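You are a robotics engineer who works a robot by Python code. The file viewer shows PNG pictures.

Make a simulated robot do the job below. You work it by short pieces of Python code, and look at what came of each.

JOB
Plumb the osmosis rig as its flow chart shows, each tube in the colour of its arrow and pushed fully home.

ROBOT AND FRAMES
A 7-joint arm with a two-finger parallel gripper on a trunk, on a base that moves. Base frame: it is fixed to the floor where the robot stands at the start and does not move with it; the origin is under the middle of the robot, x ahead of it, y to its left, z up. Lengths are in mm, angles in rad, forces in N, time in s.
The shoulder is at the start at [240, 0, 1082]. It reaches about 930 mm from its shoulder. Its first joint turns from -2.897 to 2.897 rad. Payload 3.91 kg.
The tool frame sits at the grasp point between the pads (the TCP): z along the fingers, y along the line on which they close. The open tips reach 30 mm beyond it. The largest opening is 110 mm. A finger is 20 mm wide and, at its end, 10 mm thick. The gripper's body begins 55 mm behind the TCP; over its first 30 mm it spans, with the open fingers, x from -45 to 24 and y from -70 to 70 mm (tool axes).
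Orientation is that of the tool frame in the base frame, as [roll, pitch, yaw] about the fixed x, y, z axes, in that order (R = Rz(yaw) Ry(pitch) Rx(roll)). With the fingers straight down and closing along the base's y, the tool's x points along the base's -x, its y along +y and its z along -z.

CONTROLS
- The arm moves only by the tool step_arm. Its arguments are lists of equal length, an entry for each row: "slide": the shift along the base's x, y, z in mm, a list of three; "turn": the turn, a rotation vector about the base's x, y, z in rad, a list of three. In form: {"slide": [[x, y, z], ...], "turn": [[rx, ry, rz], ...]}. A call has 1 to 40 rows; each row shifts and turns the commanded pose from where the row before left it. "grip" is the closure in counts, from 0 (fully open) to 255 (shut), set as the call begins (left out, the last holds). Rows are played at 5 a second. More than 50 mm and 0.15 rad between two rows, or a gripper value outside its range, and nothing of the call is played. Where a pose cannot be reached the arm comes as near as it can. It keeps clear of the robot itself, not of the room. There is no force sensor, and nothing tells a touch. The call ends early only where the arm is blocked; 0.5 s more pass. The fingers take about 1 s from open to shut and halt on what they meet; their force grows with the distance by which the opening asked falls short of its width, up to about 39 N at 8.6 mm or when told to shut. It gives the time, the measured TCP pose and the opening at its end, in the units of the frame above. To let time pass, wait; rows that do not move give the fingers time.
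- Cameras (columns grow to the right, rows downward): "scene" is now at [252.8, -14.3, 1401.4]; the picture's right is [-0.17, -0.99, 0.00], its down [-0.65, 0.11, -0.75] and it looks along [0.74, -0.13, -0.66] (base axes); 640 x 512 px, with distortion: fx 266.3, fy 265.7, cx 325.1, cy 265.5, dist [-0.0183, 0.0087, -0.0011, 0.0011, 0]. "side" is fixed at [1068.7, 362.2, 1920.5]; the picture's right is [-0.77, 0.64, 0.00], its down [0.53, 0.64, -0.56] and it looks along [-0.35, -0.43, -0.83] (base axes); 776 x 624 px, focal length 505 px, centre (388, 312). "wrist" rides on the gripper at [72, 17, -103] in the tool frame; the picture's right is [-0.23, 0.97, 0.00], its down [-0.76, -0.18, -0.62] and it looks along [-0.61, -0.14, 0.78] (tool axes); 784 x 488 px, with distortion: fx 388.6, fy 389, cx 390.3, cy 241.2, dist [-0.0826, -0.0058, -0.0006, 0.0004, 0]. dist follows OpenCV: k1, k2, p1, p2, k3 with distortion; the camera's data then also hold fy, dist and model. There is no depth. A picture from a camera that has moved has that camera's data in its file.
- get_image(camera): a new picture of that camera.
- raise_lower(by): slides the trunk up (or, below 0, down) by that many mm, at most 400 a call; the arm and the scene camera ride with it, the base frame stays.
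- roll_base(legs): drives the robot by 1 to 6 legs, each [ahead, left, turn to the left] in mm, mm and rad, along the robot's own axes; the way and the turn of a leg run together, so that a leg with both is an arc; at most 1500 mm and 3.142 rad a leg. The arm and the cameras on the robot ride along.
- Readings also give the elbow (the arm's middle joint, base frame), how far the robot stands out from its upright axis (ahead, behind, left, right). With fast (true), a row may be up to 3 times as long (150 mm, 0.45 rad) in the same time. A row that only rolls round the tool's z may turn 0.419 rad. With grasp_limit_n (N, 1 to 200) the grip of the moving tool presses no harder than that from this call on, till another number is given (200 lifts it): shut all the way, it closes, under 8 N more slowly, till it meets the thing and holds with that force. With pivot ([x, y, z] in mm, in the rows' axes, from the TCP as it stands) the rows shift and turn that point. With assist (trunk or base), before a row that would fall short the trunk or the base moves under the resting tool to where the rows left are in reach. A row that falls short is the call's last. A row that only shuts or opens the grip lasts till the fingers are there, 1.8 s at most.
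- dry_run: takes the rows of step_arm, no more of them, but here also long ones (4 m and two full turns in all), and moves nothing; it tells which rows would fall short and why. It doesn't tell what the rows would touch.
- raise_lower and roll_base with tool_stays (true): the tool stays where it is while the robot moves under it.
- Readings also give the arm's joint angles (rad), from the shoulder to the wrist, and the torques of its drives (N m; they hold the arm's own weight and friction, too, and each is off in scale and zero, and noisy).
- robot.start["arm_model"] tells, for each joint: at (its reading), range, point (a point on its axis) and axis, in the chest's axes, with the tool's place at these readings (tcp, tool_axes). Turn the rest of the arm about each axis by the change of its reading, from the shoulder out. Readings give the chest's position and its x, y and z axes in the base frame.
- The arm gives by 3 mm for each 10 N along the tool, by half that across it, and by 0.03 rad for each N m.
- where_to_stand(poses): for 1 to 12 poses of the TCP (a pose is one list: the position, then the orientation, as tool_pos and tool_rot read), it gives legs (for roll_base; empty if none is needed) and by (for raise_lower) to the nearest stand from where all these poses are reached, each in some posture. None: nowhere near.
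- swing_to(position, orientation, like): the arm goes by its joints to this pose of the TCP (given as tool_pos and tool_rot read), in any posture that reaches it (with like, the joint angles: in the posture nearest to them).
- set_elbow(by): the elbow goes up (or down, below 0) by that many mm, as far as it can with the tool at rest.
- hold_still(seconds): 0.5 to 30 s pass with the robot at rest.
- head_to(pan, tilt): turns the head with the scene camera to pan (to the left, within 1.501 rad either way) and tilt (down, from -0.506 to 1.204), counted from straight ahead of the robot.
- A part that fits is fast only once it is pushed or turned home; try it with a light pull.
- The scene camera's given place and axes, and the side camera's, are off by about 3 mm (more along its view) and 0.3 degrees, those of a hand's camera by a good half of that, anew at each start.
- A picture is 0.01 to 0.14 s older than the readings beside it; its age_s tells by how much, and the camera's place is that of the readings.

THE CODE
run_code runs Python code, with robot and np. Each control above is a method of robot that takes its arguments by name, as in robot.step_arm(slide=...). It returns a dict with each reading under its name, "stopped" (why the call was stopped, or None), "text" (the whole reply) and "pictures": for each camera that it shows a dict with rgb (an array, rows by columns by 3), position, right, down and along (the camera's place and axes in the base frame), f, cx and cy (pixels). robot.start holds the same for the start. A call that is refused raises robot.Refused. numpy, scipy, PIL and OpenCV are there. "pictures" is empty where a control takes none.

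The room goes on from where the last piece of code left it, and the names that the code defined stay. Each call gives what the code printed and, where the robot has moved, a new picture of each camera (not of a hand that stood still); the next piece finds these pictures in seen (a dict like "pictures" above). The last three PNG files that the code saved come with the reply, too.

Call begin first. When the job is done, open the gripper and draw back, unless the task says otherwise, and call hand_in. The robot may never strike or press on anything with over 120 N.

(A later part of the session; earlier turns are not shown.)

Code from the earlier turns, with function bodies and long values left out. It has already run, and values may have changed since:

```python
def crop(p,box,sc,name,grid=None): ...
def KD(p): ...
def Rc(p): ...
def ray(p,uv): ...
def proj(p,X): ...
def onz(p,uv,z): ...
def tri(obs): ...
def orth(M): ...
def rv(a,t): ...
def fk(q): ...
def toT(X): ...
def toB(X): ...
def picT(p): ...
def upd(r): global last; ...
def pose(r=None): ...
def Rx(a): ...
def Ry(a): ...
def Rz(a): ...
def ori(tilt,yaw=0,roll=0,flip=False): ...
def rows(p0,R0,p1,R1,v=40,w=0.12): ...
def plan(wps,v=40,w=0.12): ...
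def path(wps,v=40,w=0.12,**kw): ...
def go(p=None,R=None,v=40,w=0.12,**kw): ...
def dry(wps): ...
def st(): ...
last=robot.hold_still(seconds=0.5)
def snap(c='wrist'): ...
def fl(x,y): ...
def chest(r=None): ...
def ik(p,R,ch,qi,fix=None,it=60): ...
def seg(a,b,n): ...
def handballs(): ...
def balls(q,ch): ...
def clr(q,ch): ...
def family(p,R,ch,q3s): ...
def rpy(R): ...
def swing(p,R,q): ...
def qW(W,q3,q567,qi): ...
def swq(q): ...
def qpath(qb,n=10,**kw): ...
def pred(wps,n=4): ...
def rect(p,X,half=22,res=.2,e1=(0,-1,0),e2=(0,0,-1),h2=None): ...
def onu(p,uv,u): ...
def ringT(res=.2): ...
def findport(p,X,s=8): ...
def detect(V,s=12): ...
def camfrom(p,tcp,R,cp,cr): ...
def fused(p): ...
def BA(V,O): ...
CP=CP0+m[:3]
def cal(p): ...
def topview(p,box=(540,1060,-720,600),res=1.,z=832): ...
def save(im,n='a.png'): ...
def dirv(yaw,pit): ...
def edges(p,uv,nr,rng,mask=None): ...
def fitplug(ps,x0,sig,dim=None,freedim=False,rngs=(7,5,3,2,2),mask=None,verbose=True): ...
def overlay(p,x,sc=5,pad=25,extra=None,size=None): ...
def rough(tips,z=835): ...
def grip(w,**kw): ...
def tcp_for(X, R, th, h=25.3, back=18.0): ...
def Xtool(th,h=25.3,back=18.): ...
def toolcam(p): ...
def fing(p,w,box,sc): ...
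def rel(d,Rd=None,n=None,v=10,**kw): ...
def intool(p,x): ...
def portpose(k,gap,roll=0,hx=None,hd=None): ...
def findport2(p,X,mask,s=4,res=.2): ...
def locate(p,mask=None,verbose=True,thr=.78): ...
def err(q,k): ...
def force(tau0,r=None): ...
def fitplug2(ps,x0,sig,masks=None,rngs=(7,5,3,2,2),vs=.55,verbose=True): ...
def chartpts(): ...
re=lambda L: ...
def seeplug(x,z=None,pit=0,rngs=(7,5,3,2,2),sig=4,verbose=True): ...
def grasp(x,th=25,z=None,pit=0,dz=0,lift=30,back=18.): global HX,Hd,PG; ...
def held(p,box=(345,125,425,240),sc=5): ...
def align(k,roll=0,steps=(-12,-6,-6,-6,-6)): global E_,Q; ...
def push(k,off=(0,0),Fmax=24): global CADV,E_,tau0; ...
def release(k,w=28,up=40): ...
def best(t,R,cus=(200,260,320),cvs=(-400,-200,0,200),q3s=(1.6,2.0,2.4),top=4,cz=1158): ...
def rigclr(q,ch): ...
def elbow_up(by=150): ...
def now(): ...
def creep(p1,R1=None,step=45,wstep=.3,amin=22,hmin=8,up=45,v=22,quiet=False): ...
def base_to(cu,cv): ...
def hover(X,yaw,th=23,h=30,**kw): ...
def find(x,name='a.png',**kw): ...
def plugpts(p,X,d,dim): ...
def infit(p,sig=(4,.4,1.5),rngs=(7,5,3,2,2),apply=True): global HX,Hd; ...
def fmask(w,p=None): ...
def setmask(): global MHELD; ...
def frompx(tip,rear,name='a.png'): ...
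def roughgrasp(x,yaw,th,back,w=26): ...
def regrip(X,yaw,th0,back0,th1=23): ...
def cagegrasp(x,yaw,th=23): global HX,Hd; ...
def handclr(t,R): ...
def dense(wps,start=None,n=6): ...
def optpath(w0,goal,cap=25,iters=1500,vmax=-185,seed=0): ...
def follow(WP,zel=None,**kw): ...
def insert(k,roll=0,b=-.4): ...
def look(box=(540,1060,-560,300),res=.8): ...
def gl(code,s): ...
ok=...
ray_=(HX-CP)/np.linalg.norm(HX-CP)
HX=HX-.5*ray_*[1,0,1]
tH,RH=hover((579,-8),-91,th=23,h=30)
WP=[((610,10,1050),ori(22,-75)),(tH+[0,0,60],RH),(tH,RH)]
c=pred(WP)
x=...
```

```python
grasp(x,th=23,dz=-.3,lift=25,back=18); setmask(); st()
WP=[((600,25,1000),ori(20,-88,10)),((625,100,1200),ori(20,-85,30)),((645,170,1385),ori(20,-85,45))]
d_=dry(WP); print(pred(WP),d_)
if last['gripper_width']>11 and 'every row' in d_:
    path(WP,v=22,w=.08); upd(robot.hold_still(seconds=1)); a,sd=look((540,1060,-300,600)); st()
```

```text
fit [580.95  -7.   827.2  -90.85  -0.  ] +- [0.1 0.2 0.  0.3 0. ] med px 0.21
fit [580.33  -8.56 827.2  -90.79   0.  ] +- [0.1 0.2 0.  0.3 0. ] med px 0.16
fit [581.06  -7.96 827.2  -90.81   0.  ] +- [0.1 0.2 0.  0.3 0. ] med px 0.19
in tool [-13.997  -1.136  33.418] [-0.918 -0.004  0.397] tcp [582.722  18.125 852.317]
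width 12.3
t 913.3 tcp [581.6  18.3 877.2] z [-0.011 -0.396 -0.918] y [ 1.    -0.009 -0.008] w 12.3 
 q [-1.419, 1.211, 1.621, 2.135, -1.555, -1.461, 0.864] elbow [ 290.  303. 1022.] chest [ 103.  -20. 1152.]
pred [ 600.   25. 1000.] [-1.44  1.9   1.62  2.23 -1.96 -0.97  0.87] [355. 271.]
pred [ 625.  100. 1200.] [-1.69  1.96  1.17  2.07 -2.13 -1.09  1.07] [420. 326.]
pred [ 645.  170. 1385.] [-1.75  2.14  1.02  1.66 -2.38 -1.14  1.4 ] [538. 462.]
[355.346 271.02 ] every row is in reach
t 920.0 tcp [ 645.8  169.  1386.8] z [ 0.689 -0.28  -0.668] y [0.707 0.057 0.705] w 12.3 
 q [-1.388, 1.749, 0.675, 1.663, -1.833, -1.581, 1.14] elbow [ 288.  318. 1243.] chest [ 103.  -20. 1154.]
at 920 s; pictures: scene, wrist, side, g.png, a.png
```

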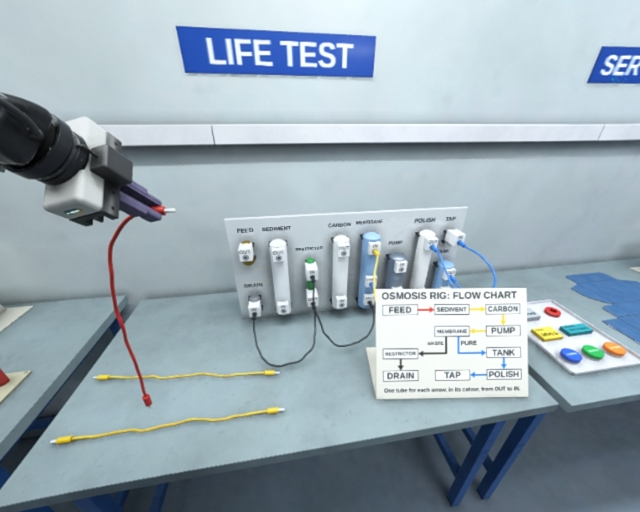

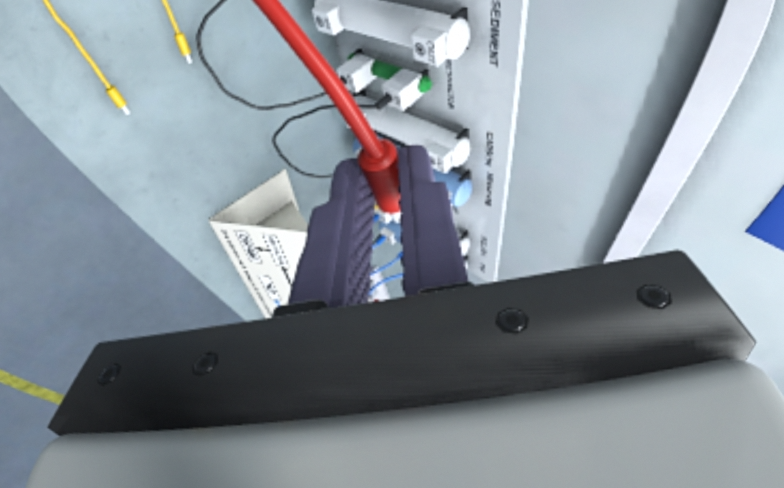

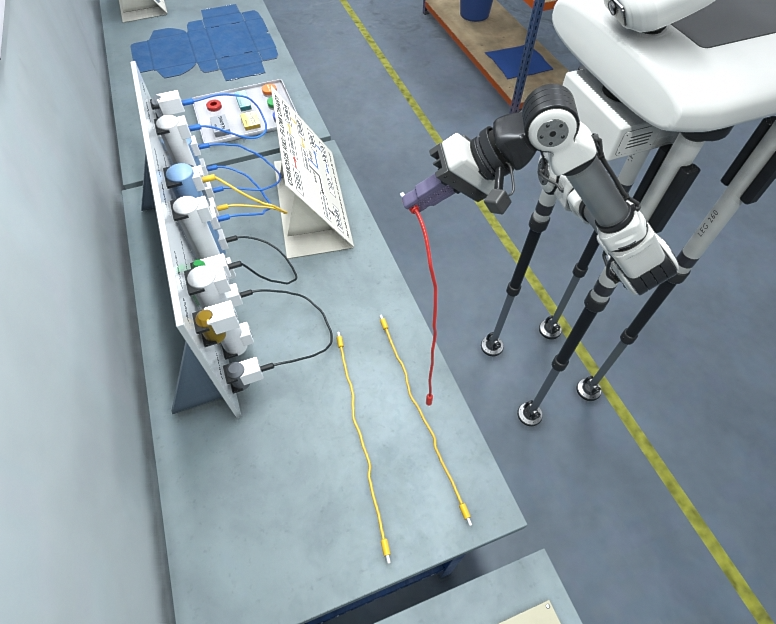

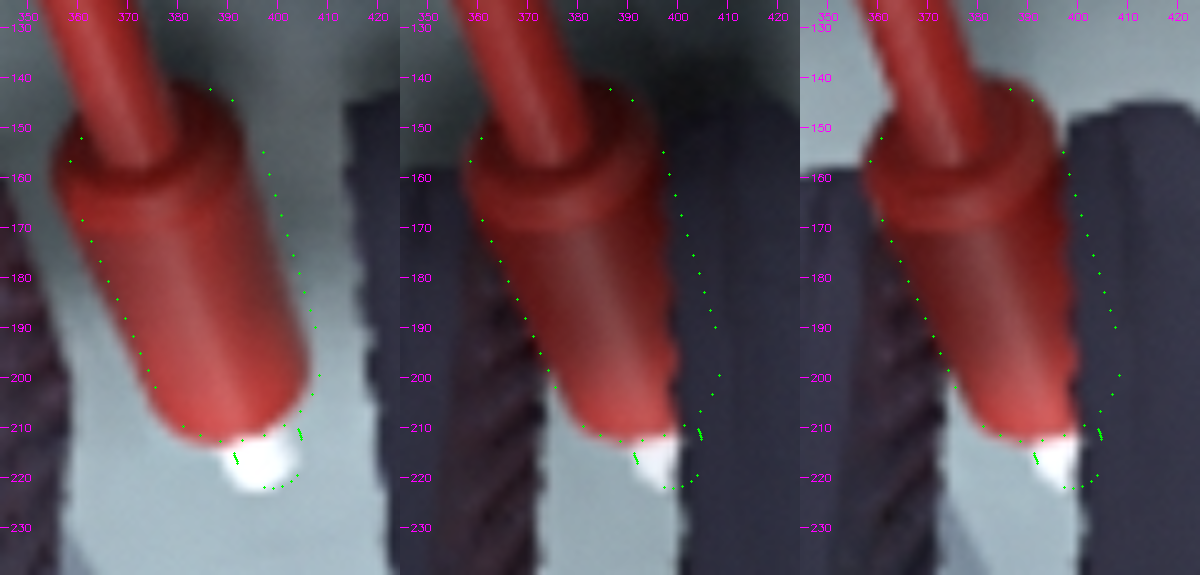

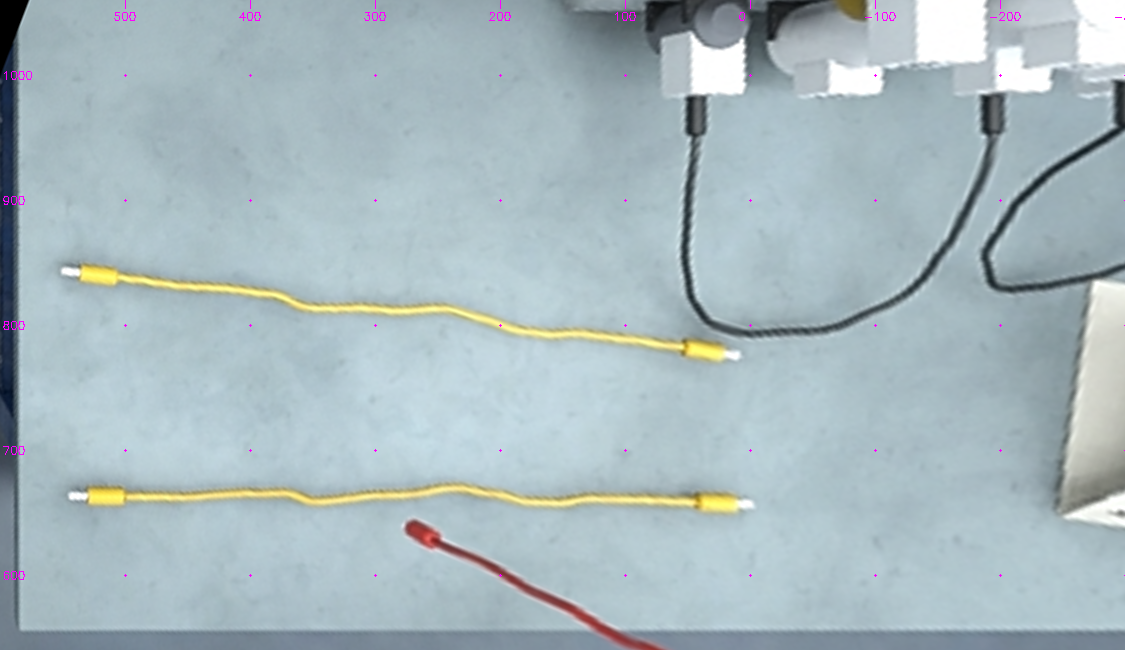

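```python
base_to(270,190)
WP=[((740,320,1370),ori(20,-85,38)),((740,320,1322),ori(20,-85,36))]
d_=dry(WP+[((740,320,1309),None),((750,210,1296),None)]);print(d_)
if 'every row' in d_:
    path(WP,v=10,w=.08); upd(robot.hold_still(seconds=4)); go((740,320,1311),v=4)
    path([((744,270,1305),ori(20,-85,36)),((752,212,1293),ori(20,-85,35))],v=9,w=.08)
a,sd=look((600,900,150,550),.4); st()
e_=proj(a,[745,380,835]).astype(int); save(crop(a,(e_[0]-50,e_[1]-50,e_[0]+50,min(512,e_[1]+50)),6,None,10),'b.png')
```

```text
t 924.9 tcp [ 813.8  380.  1384.5] z [ 0.691 -0.276 -0.668] y [0.705 0.059 0.706] w 12.3 
 q [-1.388, 1.749, 0.675, 1.663, -1.833, -1.581, 1.14] elbow [ 460.  528. 1245.] chest [ 270.  188. 1153.]
every row is in reach
t 937.3 tcp [ 752.3  211.5 1294.6] z [ 0.568 -0.293 -0.769] y [0.815 0.071 0.575] w 12.3 
 q [-1.361, 1.773, 0.735, 2.14, -1.908, -1.501, 0.609] elbow [ 470.  521. 1251.] chest [ 270.  189. 1152.]
at 937 s; pictures: scene, wrist, side, a.png, b.png
```

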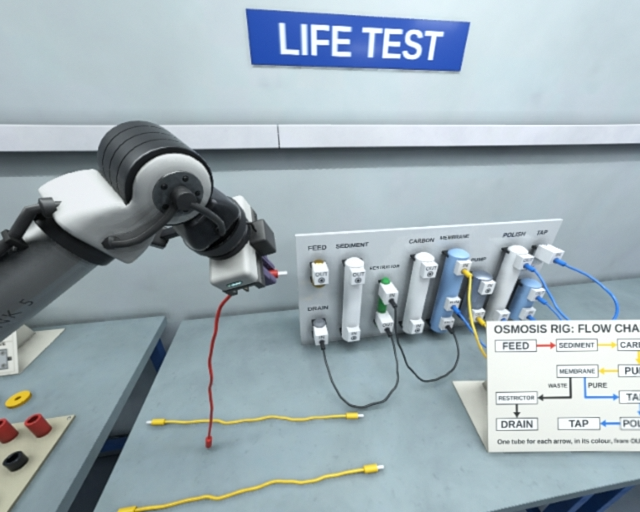

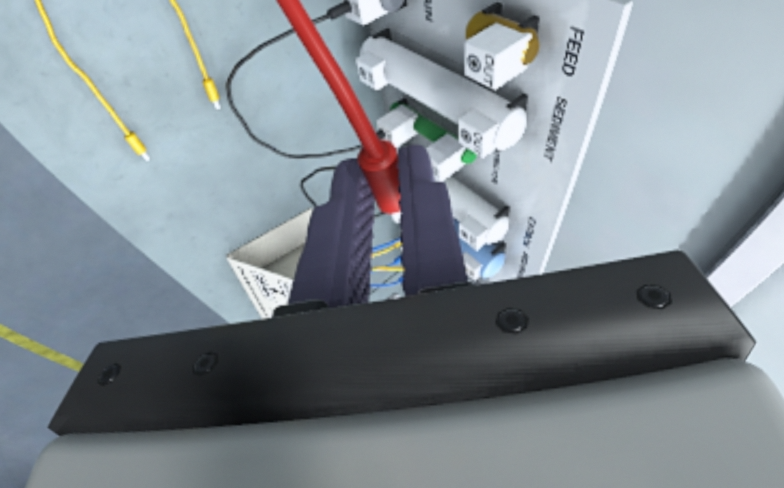

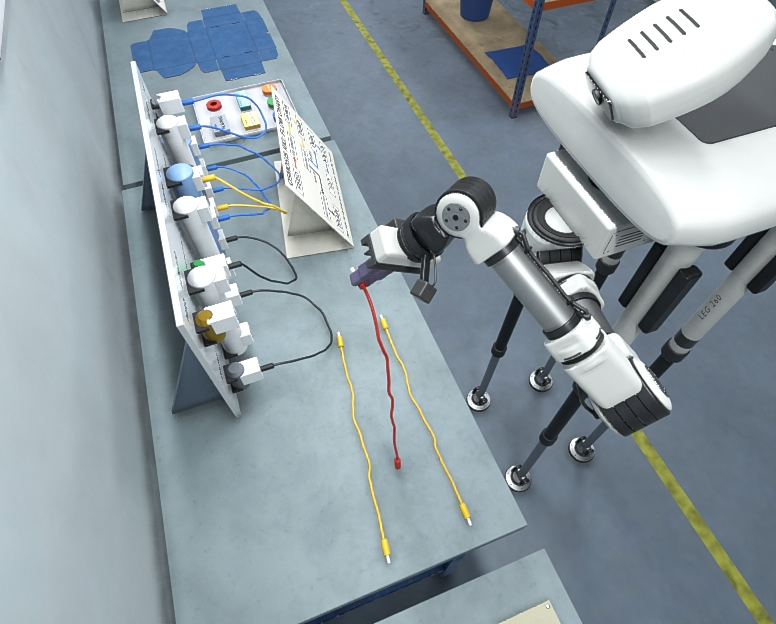

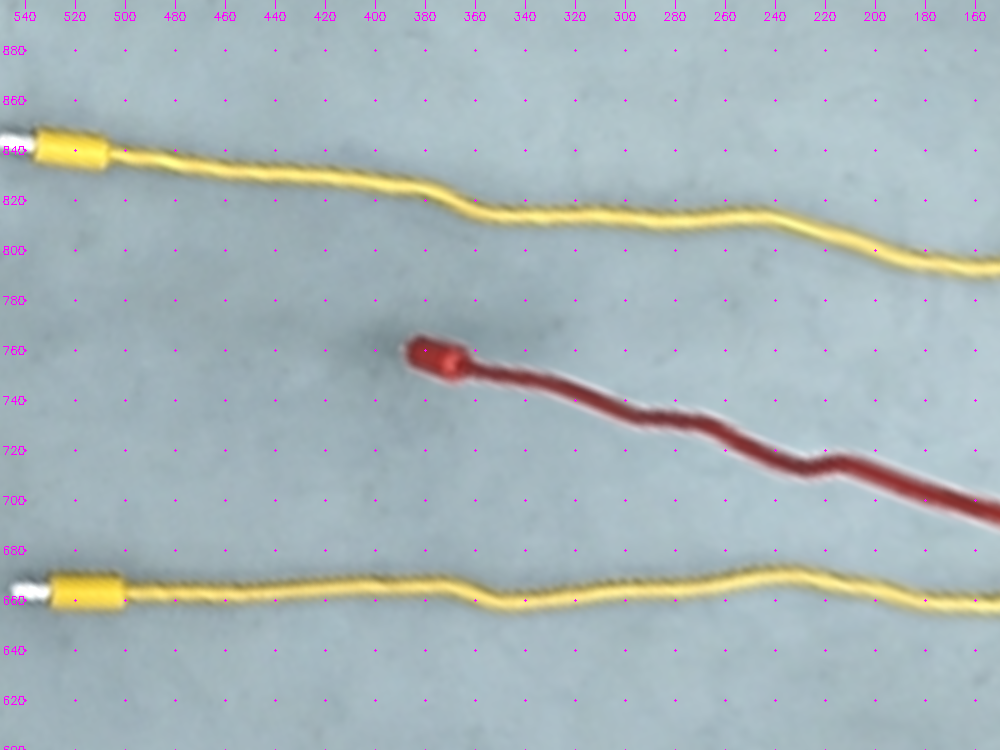

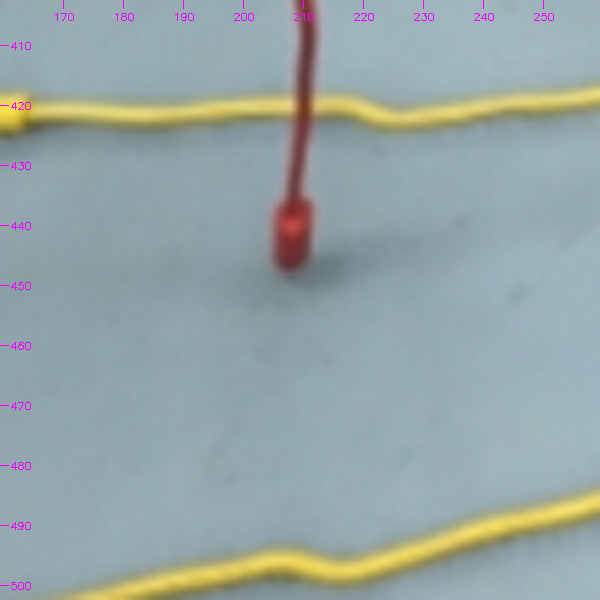

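```python
path([((760,160,1268),ori(20,-85,30)),((810,100,1185),ori(20,-82,10))],v=12,w=.08)
a,sd=look((600,1000,-100,600),.7); st()
WP=[((850,65,1080),ori(22,-60,0)),((875,30,1000),ori(23,-35,0)),((900,-5,945),ori(23,-10,0)),portpose('sedI',35,0)]
print(pred(WP),[np.round(handclr(*d)) for d in dense(WP,n=2)])
```

```text
t 941.1 tcp [ 810.3  102.5 1184.2] z [ 0.206 -0.312 -0.927] y [0.976 0.136 0.171] w 12.3 
 q [-1.005, 1.852, 1.141, 1.977, -1.972, -1.45, 0.365] elbow [ 583.  460. 1268.] chest [ 271.  189. 1153.]
pred [ 850.   65. 1080.] [-0.78  1.41  1.14  1.96 -1.54 -1.64 -0.1 ] [383. 291.]
pred [ 875.   30. 1000.] [-0.62  1.13  1.14  1.98 -1.06 -1.77 -0.49] [303. 237.]
pred [900.  -5. 945.] [-0.45  1.    1.14  1.87 -0.73 -1.84 -0.86] [226. 209.]
pred [921. -13. 925.] [-0.38  0.99  1.14  1.77 -0.64 -1.84 -0.99] [203. 207.]
[203.437 207.293] [array([328., 145., 349.]), array([291.,  72., 301.]), array([260.,  67., 261.]), array([237.,  64., 221.]), array([221.,  61., 193.]), array([209.,  50., 166.]), array([208.,  39., 156.]), array([203.,  28., 146.])]
at 941 s; pictures: scene, wrist, side, a.png
```

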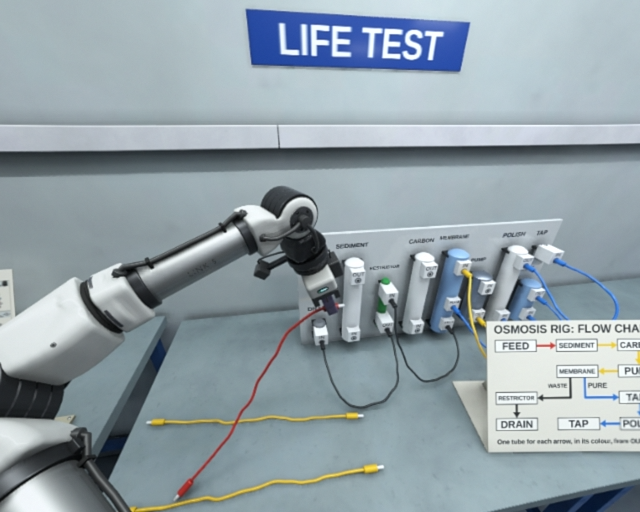

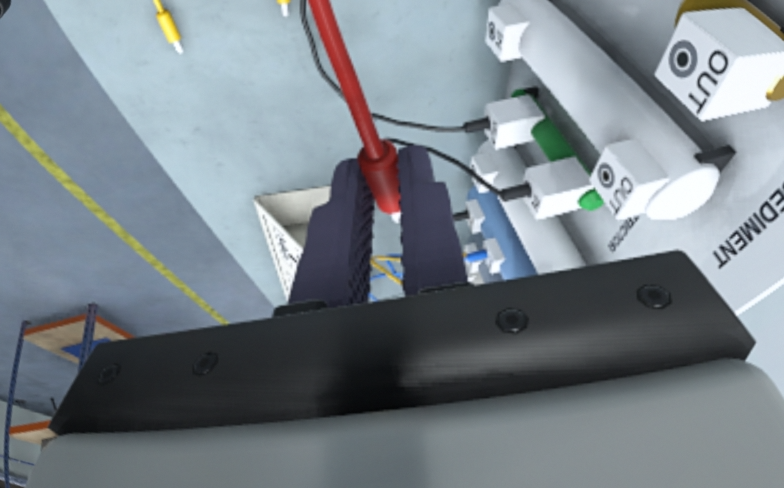

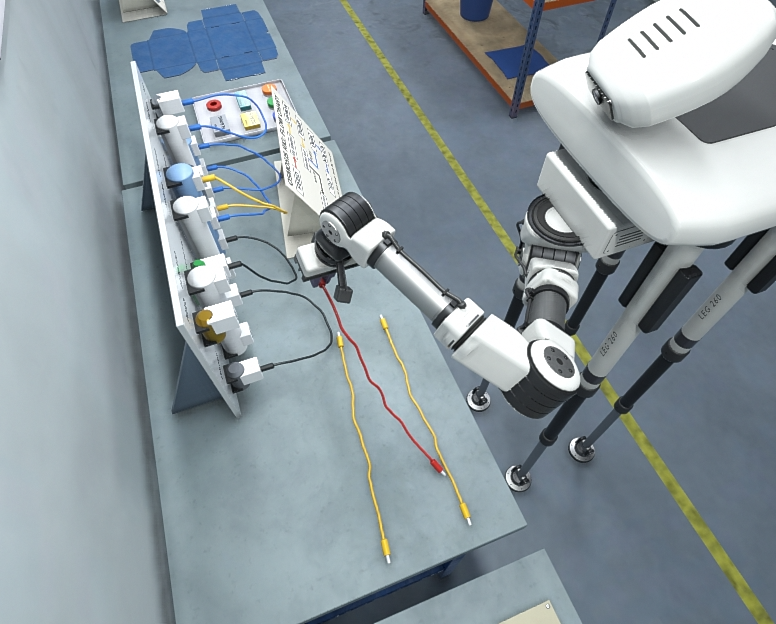

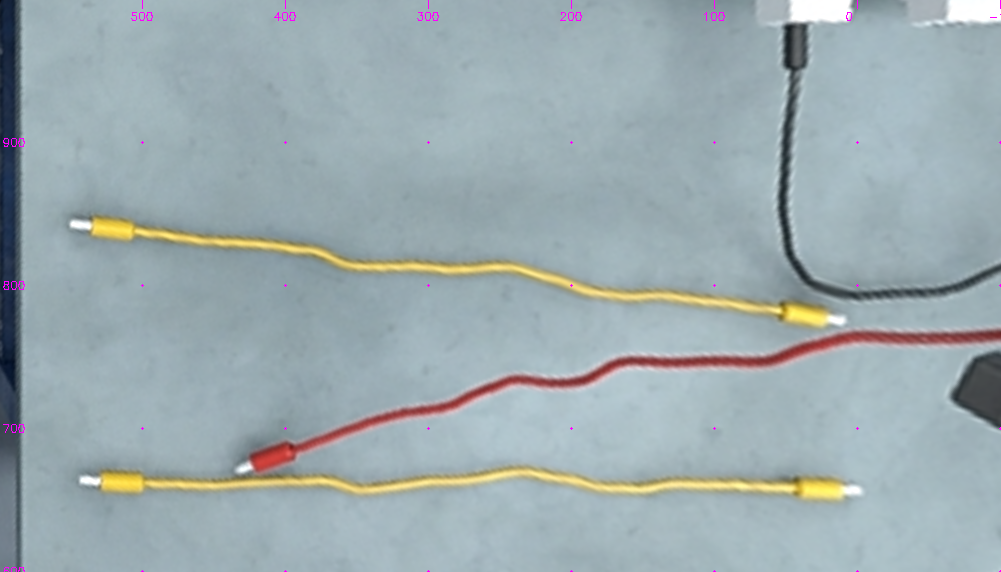

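```python
WP=[((865,30,1085),ori(22,-70,0)),((885,-10,1000),ori(23,-45,0)),((905,-15,945),ori(23,-15,0)),portpose('sedI',35,0)]
ok=follow(WP,quiet=True)
a,sd=look((600,1000,-100,600),.7); st(); print(now())
q=locate(cal(snap()),verbose=True); print(err(q,'sedI')); infit(q,apply=False); save(held(q),'h.png')
```

```text
t 951.5 tcp [921.8 -11.9 923.4] z [ 0.399  0.002 -0.917] y [-0.005  1.     0.   ] w 12.3 
 q [-0.457, 1.723, 1.805, 1.766, -1.26, -1.223, -1.415] elbow [ 709.  313. 1203.] chest [ 271.  188. 1155.]
[203.176 207.19   42.519]
 loc [('sedI', np.float64(0.98), np.float64(0.3), [0.0, -0.6])] corr [ 0.2 -0.   0.4 -0.  -0.1 -0. ] res 0.2
(array([-18.655,   1.234,  -1.091]), array([0.288, 0.116]))
infit slide,lift,pitch,y [-0.98 -0.18 -2.04 -0.1 ] n [7, 6, 5, 2, 4] med 0.3
at 951 s; pictures: scene, wrist, side, a.png, h.png
```

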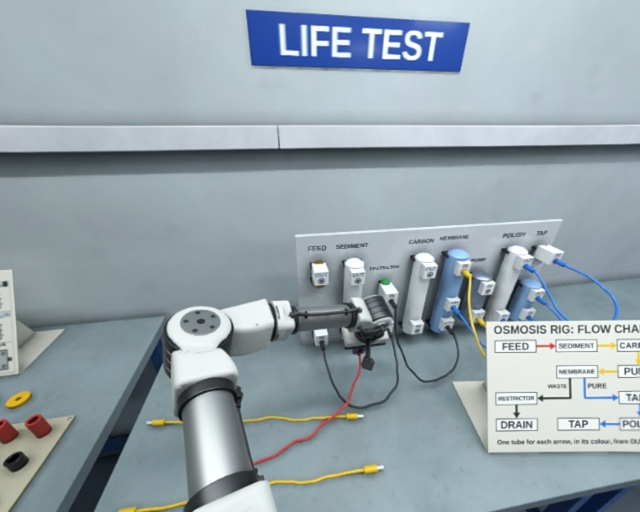

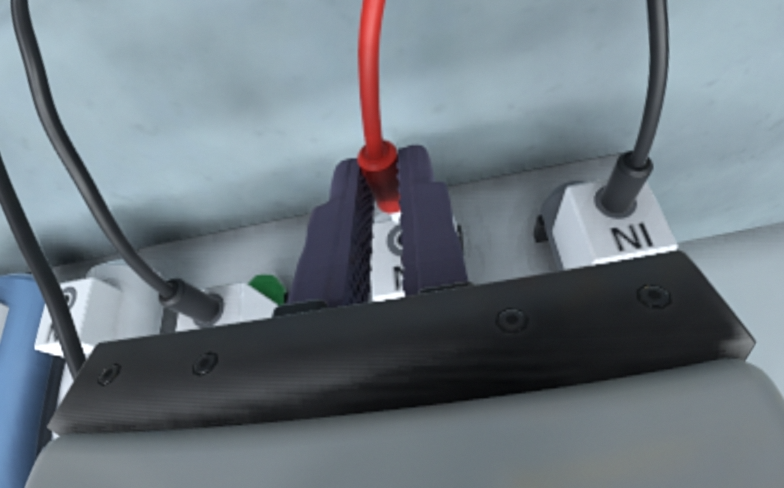

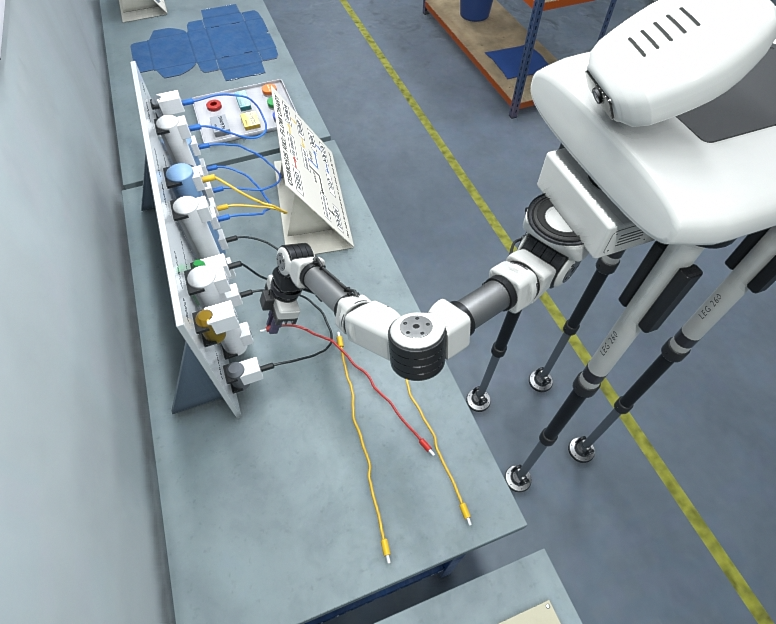

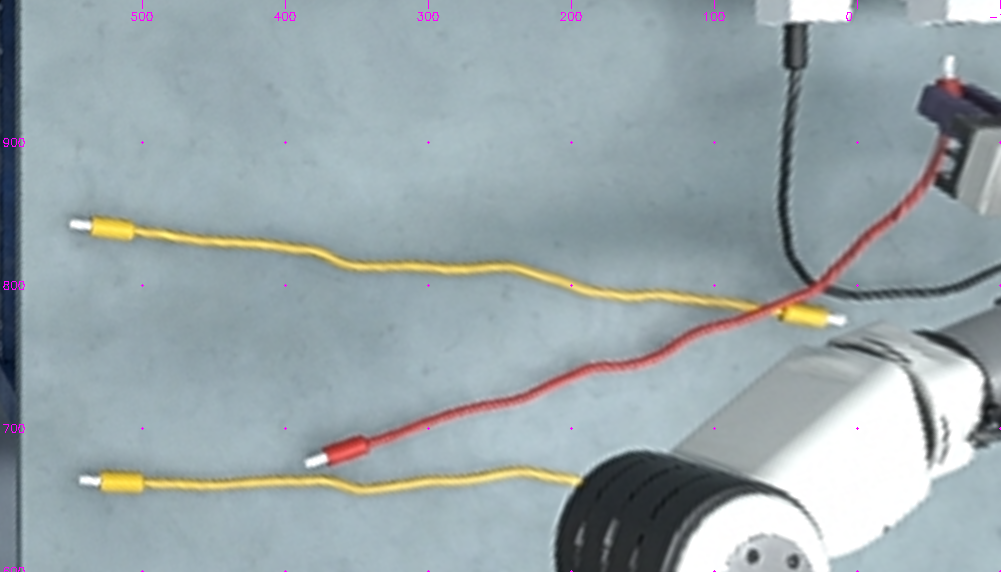

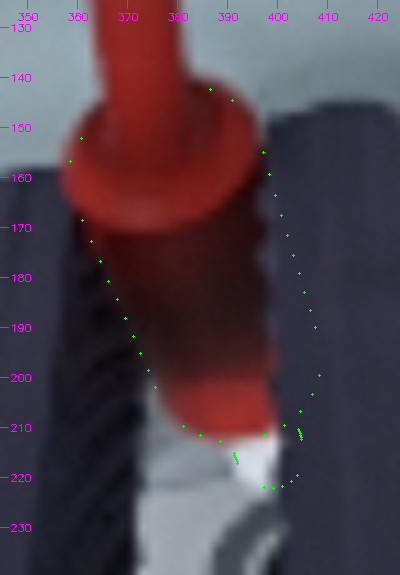

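```python
ray_=(HX-CP)/np.linalg.norm(HX-CP); HX=HX-.4*ray_*[1,0,1]
print(insert('sedI',0)); st()
```

```text
e [-12.65   0.21   0.65] [0.22 0.03]
 loc [('sedI', np.float64(0.99), np.float64(0.3), [0.5, 0.4])] corr [-0.2 -0.5 -0.3 -0.   0.1 -0.1] res 0.2
  e [-6.89 -0.08  0.68] [0.17 0.11]
[207.465 214.917  28.027]
  cmd 5.0 e [ 4.3  0.2 -0.5] [ 0.3 -0.1] F [ 2.6 -3.  -1. ] w 12.3
  cmd 14.0 e [10.9  0.3 -0.4] [ 0.4 -0.4] F [ 8.8 -3.4 -0.6] w 12.3
  cmd 21.0 e [16.3 -0.2 -0.4] [ 0.4 -0.6] F [10.9 -4.6 -0.4] w 12.3
  cmd 24.0 e [16.5 -0.2 -0.4] [ 0.3 -0.7] F [18.  -6.7 -2.1] w 12.3
  cmd 27.0 e [16.4  0.  -0.5] [ 0.3 -1.1] F [25.  -8.1 -2.3] w 12.3
depth 16.43075889743592
  cmd 13.9 e [16.6 -0.2 -0.5] [0.3 0.3] F [-3.7 -0.9  0.6] w 12.3
  cmd 12.4 e [16.5  0.  -0.1] [0.2 0.5] F [-9.5  1.6  3.9] w 12.3
  cmd 16.4 e [16.4  0.1 -0.2] [0.2 0.2] F [-0.2 -0.4  0. ] w 12.3
OK
[211.603 208.262  24.846]
True
t 963.9 tcp [938.1 -13.4 959.8] z [ 0.4    0.    -0.917] y [-0.002  1.    -0.001] w 28.6 
 q [-0.447, 1.766, 1.758, 1.707, -1.333, -1.246, -1.344] elbow [ 707.  307. 1219.] chest [ 271.  189. 1154.]
at 964 s; pictures: scene, wrist, side, al.png, p.png, r.png
```

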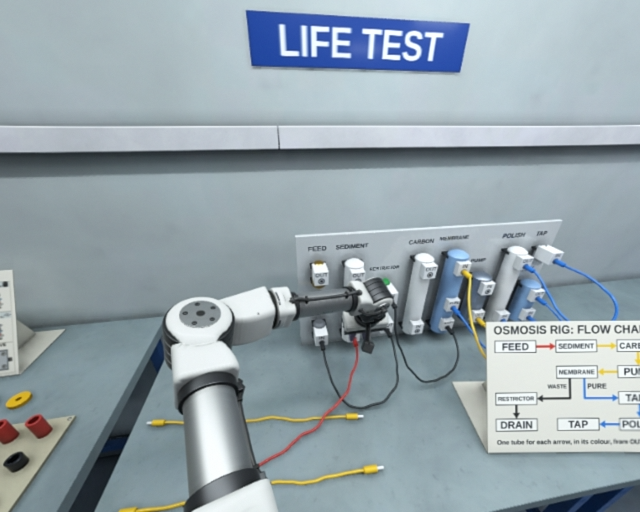

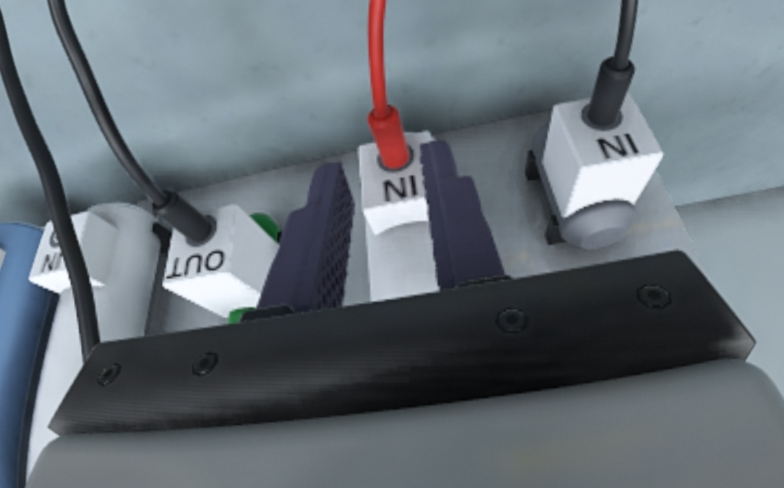

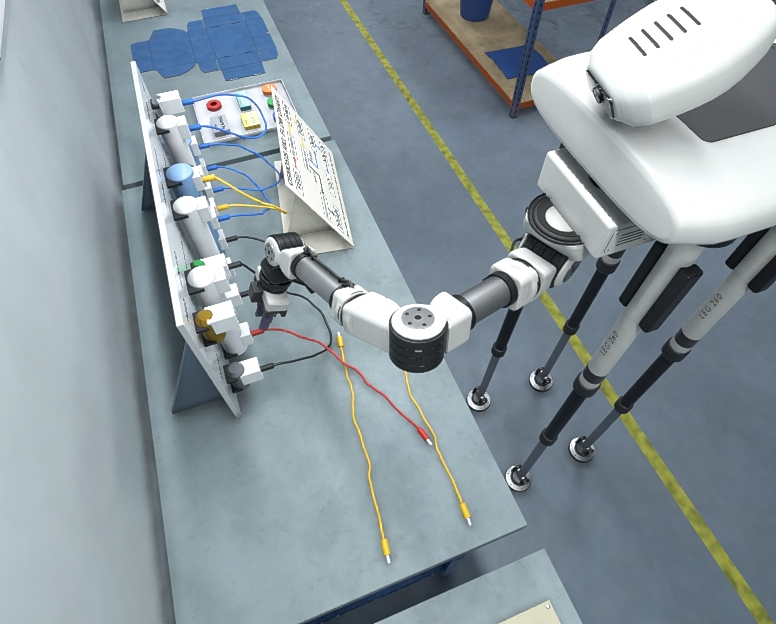

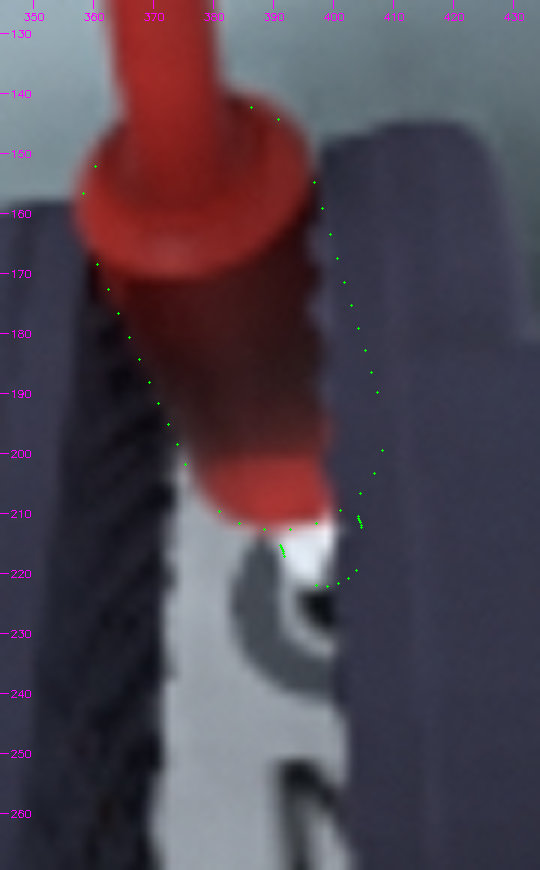

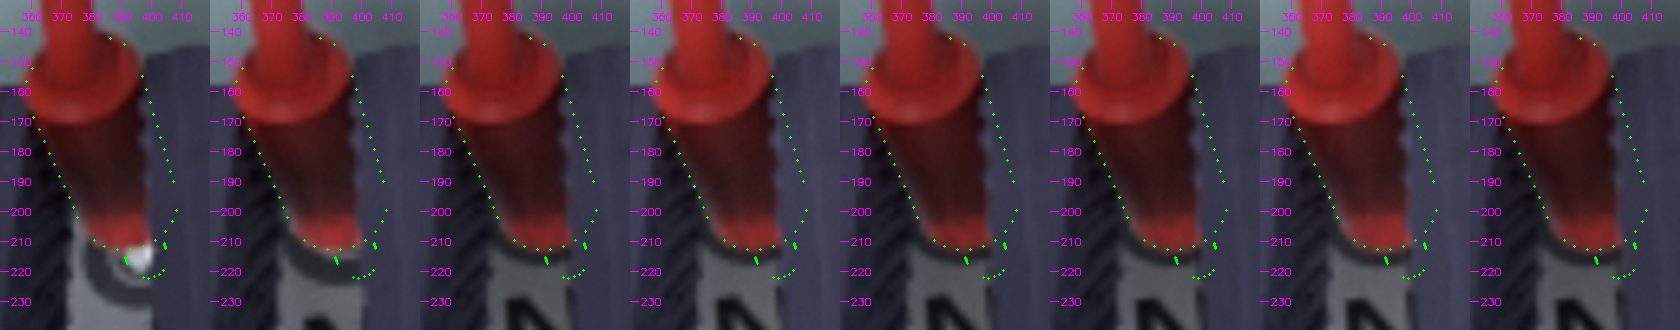

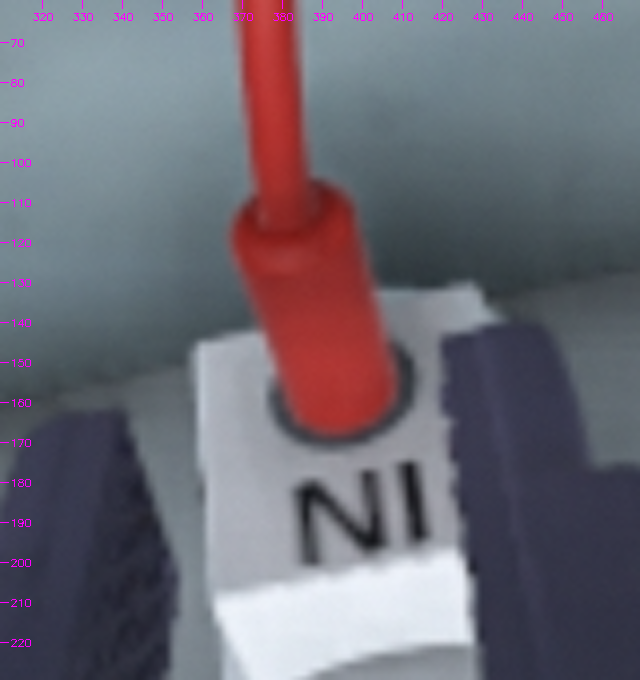

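```python
path([((890,0,1030),ori(22,0,0)),((800,220,1060),ori(22,30,0))],v=25)
a,sd=look((600,800,200,460),.3); st()
tH,RH=hover((680,335),112,th=23,h=0)
best(tH,RH,cus=(130,200),cvs=(0,80,160),q3s=(1.8,),top=12)
```

```text
t 967.2 tcp [ 801.8  221.  1062.8] z [ 0.323  0.183 -0.929] y [-0.497  0.868 -0.002] w 28.6 
 q [-1.168, 1.883, 1.412, 2.241, -1.532, -1.518, -1.637] elbow [ 539.  484. 1268.] chest [ 273.  188. 1152.]
    [446. 429.] 130 160 [-1.04  1.49  1.8   1.78 -1.27 -1.73 -2.71]
    [446. 429.] 130 80 [-1.16  1.49  1.8   1.7  -1.23 -1.68 -2.53]
    [446. 429.] 200 160 [-1.21  1.43  1.8   2.02 -1.21 -1.81 -2.79]
    [446. 429.] 130 0 [-1.24  1.5   1.8   1.58 -1.2  -1.62 -2.34]
    [446. 429.] 200 0 [-1.43  1.48  1.8   1.83 -1.15 -1.67 -2.39]
    [446. 429.] 200 80 [-1.34  1.45  1.8   1.95 -1.17 -1.75 -2.59]
at 967 s; pictures: scene, wrist, side, a.png
```

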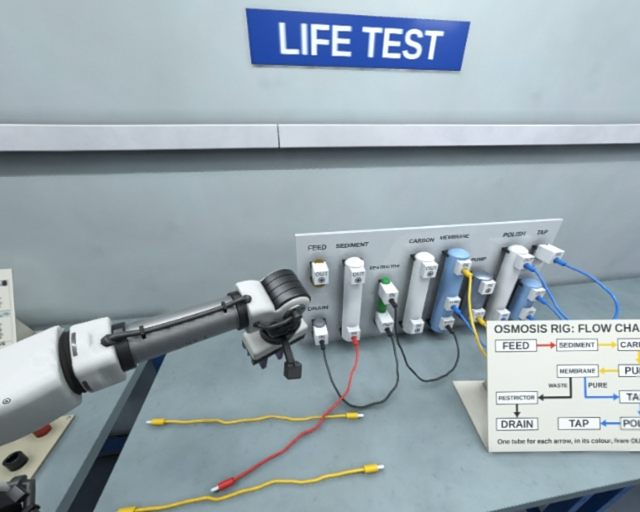

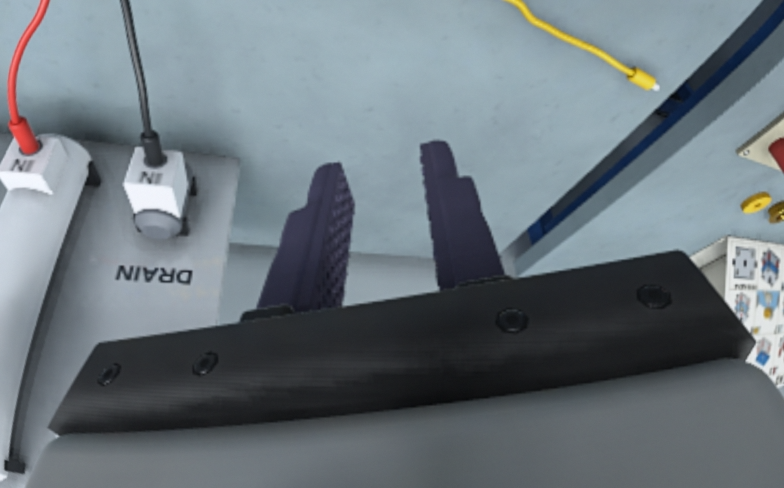

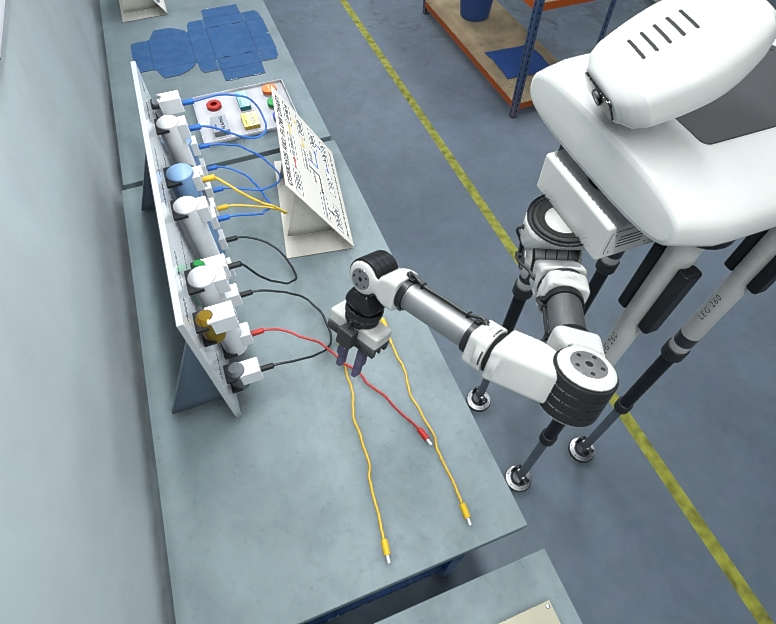

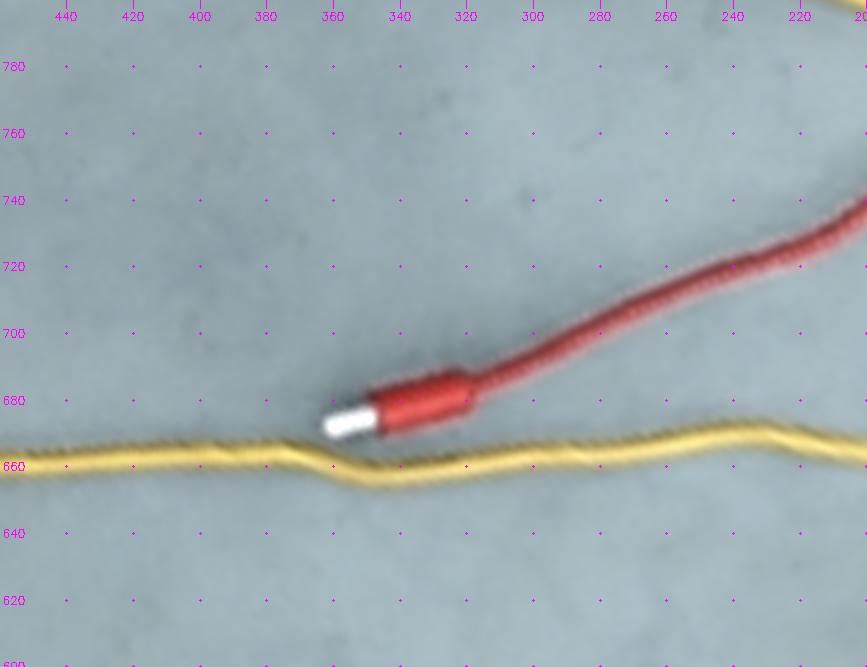

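```python
base_to(200,100)
tH,RH=hover((676,347),104,th=23,h=30)
WP=[((700,270,1010),ori(22,70)),(tH+[0,0,50],RH),(tH,RH)]
c=pred(WP); d_=dry(WP); print(d_)
if c is not None and c.min()>35 and 'every row' in d_:
    grip(19.5); path(WP[:2],v=30); print(now()); creep(tH,RH,up=0,v=15)
    x=find((676,347,104)); print(x); st()
```

```text
t 968.8 tcp [ 727.8  130.4 1063. ] z [ 0.322  0.184 -0.929] y [-0.496  0.868 -0.001] w 28.6 
 q [-1.166, 1.883, 1.412, 2.239, -1.532, -1.518, -1.637] elbow [ 464.  393. 1269.] chest [ 198.   98. 1152.]
pred [ 700.  270. 1010.] [-1.36  1.53  1.41  2.19 -1.28 -1.89 -1.98] [380. 354.]
pred [682. 322. 932.] [-1.39  1.37  1.53  2.06 -1.14 -2.01 -2.4 ] [443. 421.]
pred [682. 322. 882.] [-1.41  1.23  1.59  2.04 -0.98 -2.01 -2.36] [458. 437.]
every row is in reach
[461.695 439.235 242.167]
   [682. 322. 909.] [461. 439. 244.] [-1.347, 1.731, 1.817, 2.056, -1.368, -1.609, -2.532]
   [682. 324. 880.] [459. 438. 245.] [-1.34, 1.686, 1.862, 2.042, -1.311, -1.585, -2.555]
fit [679.71 349.65 827.2  104.54  -0.  ] +- [0.1 0.2 0.  0.3 0. ] med px 0.13
[679.712 349.645 827.2   104.538  -0.   ]
t 974.5 tcp [681.9 323.7 880.7] z [-0.092  0.376 -0.922] y [-0.969 -0.248 -0.004] w 19.3 
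 q [-1.342, 1.688, 1.862, 2.042, -1.311, -1.585, -2.553] elbow [ 414.  437. 1184.] chest [ 198.   98. 1150.]
at 975 s; pictures: scene, wrist, side, a.png
```

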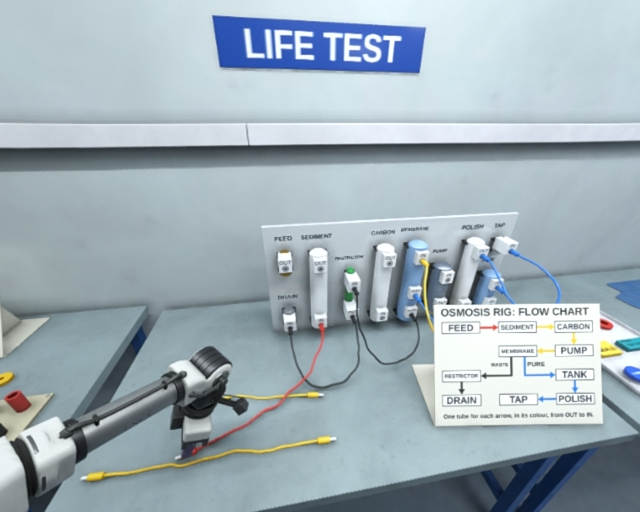

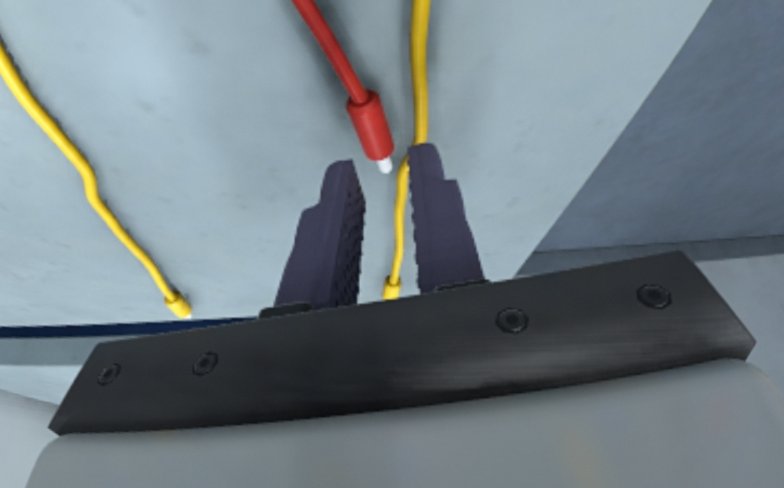

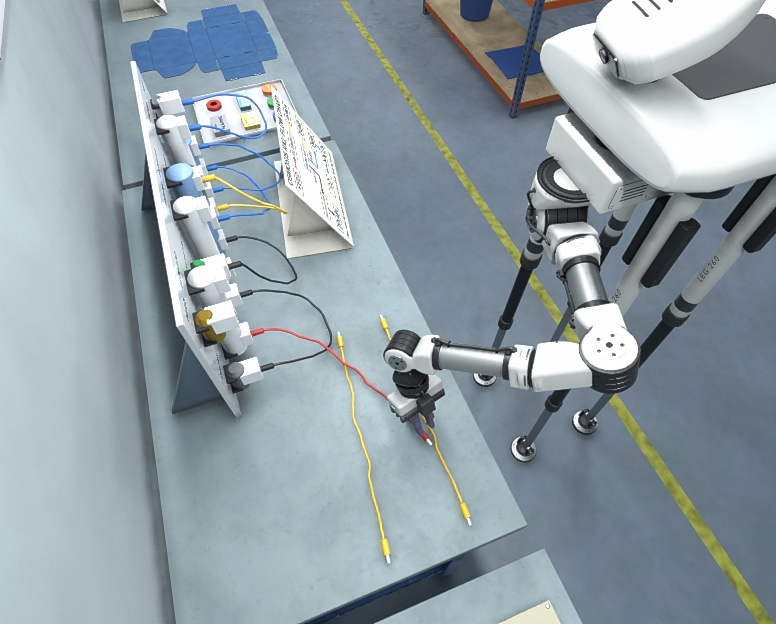

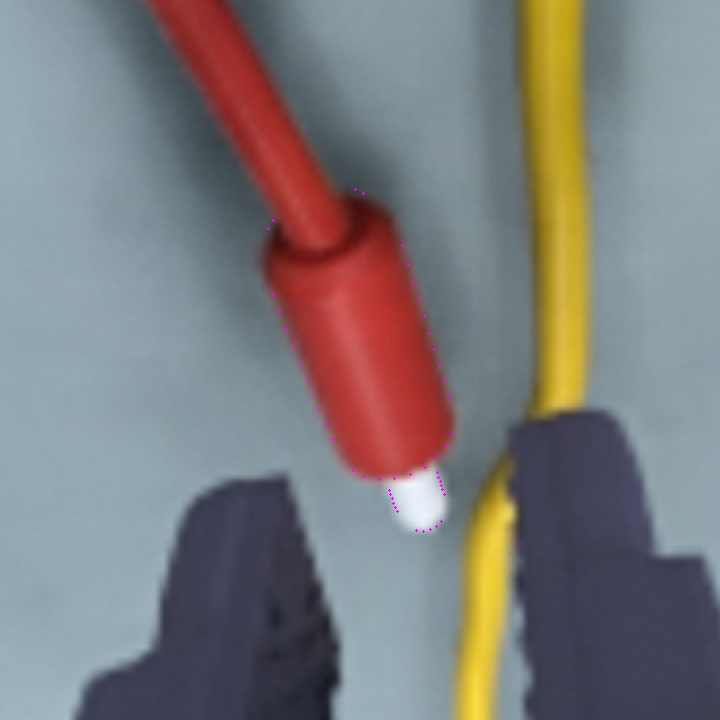

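```python
grasp(x,th=23,dz=0,lift=22,back=18); setmask(); print(HX); st()
```

```text
fit [679.71 349.64 827.2  104.53  -0.  ] +- [0.1 0.2 0.  0.3 0. ] med px 0.12
fit [679.41 351.01 827.2  104.92  -0.  ] +- [0.1 0.2 0.  0.3 0. ] med px 0.29
fit [679.8  349.73 827.2  104.86  -0.  ] +- [0.1 0.2 0.  0.3 0. ] med px 0.24
in tool [-12.659   0.052  33.825] [-0.921  0.     0.389] tcp [686.081 325.715 853.434]
width 12.3
[-12.659   0.     33.825]
t 978.6 tcp [686.1 327.1 874.1] z [-0.095  0.378 -0.921] y [-0.966 -0.257 -0.005] w 12.2 
 q [-1.332, 1.669, 1.89, 2.016, -1.29, -1.569, -2.555] elbow [ 420.  439. 1180.] chest [ 199.   98. 1157.]
at 979 s; pictures: scene, wrist, side, g.png
```

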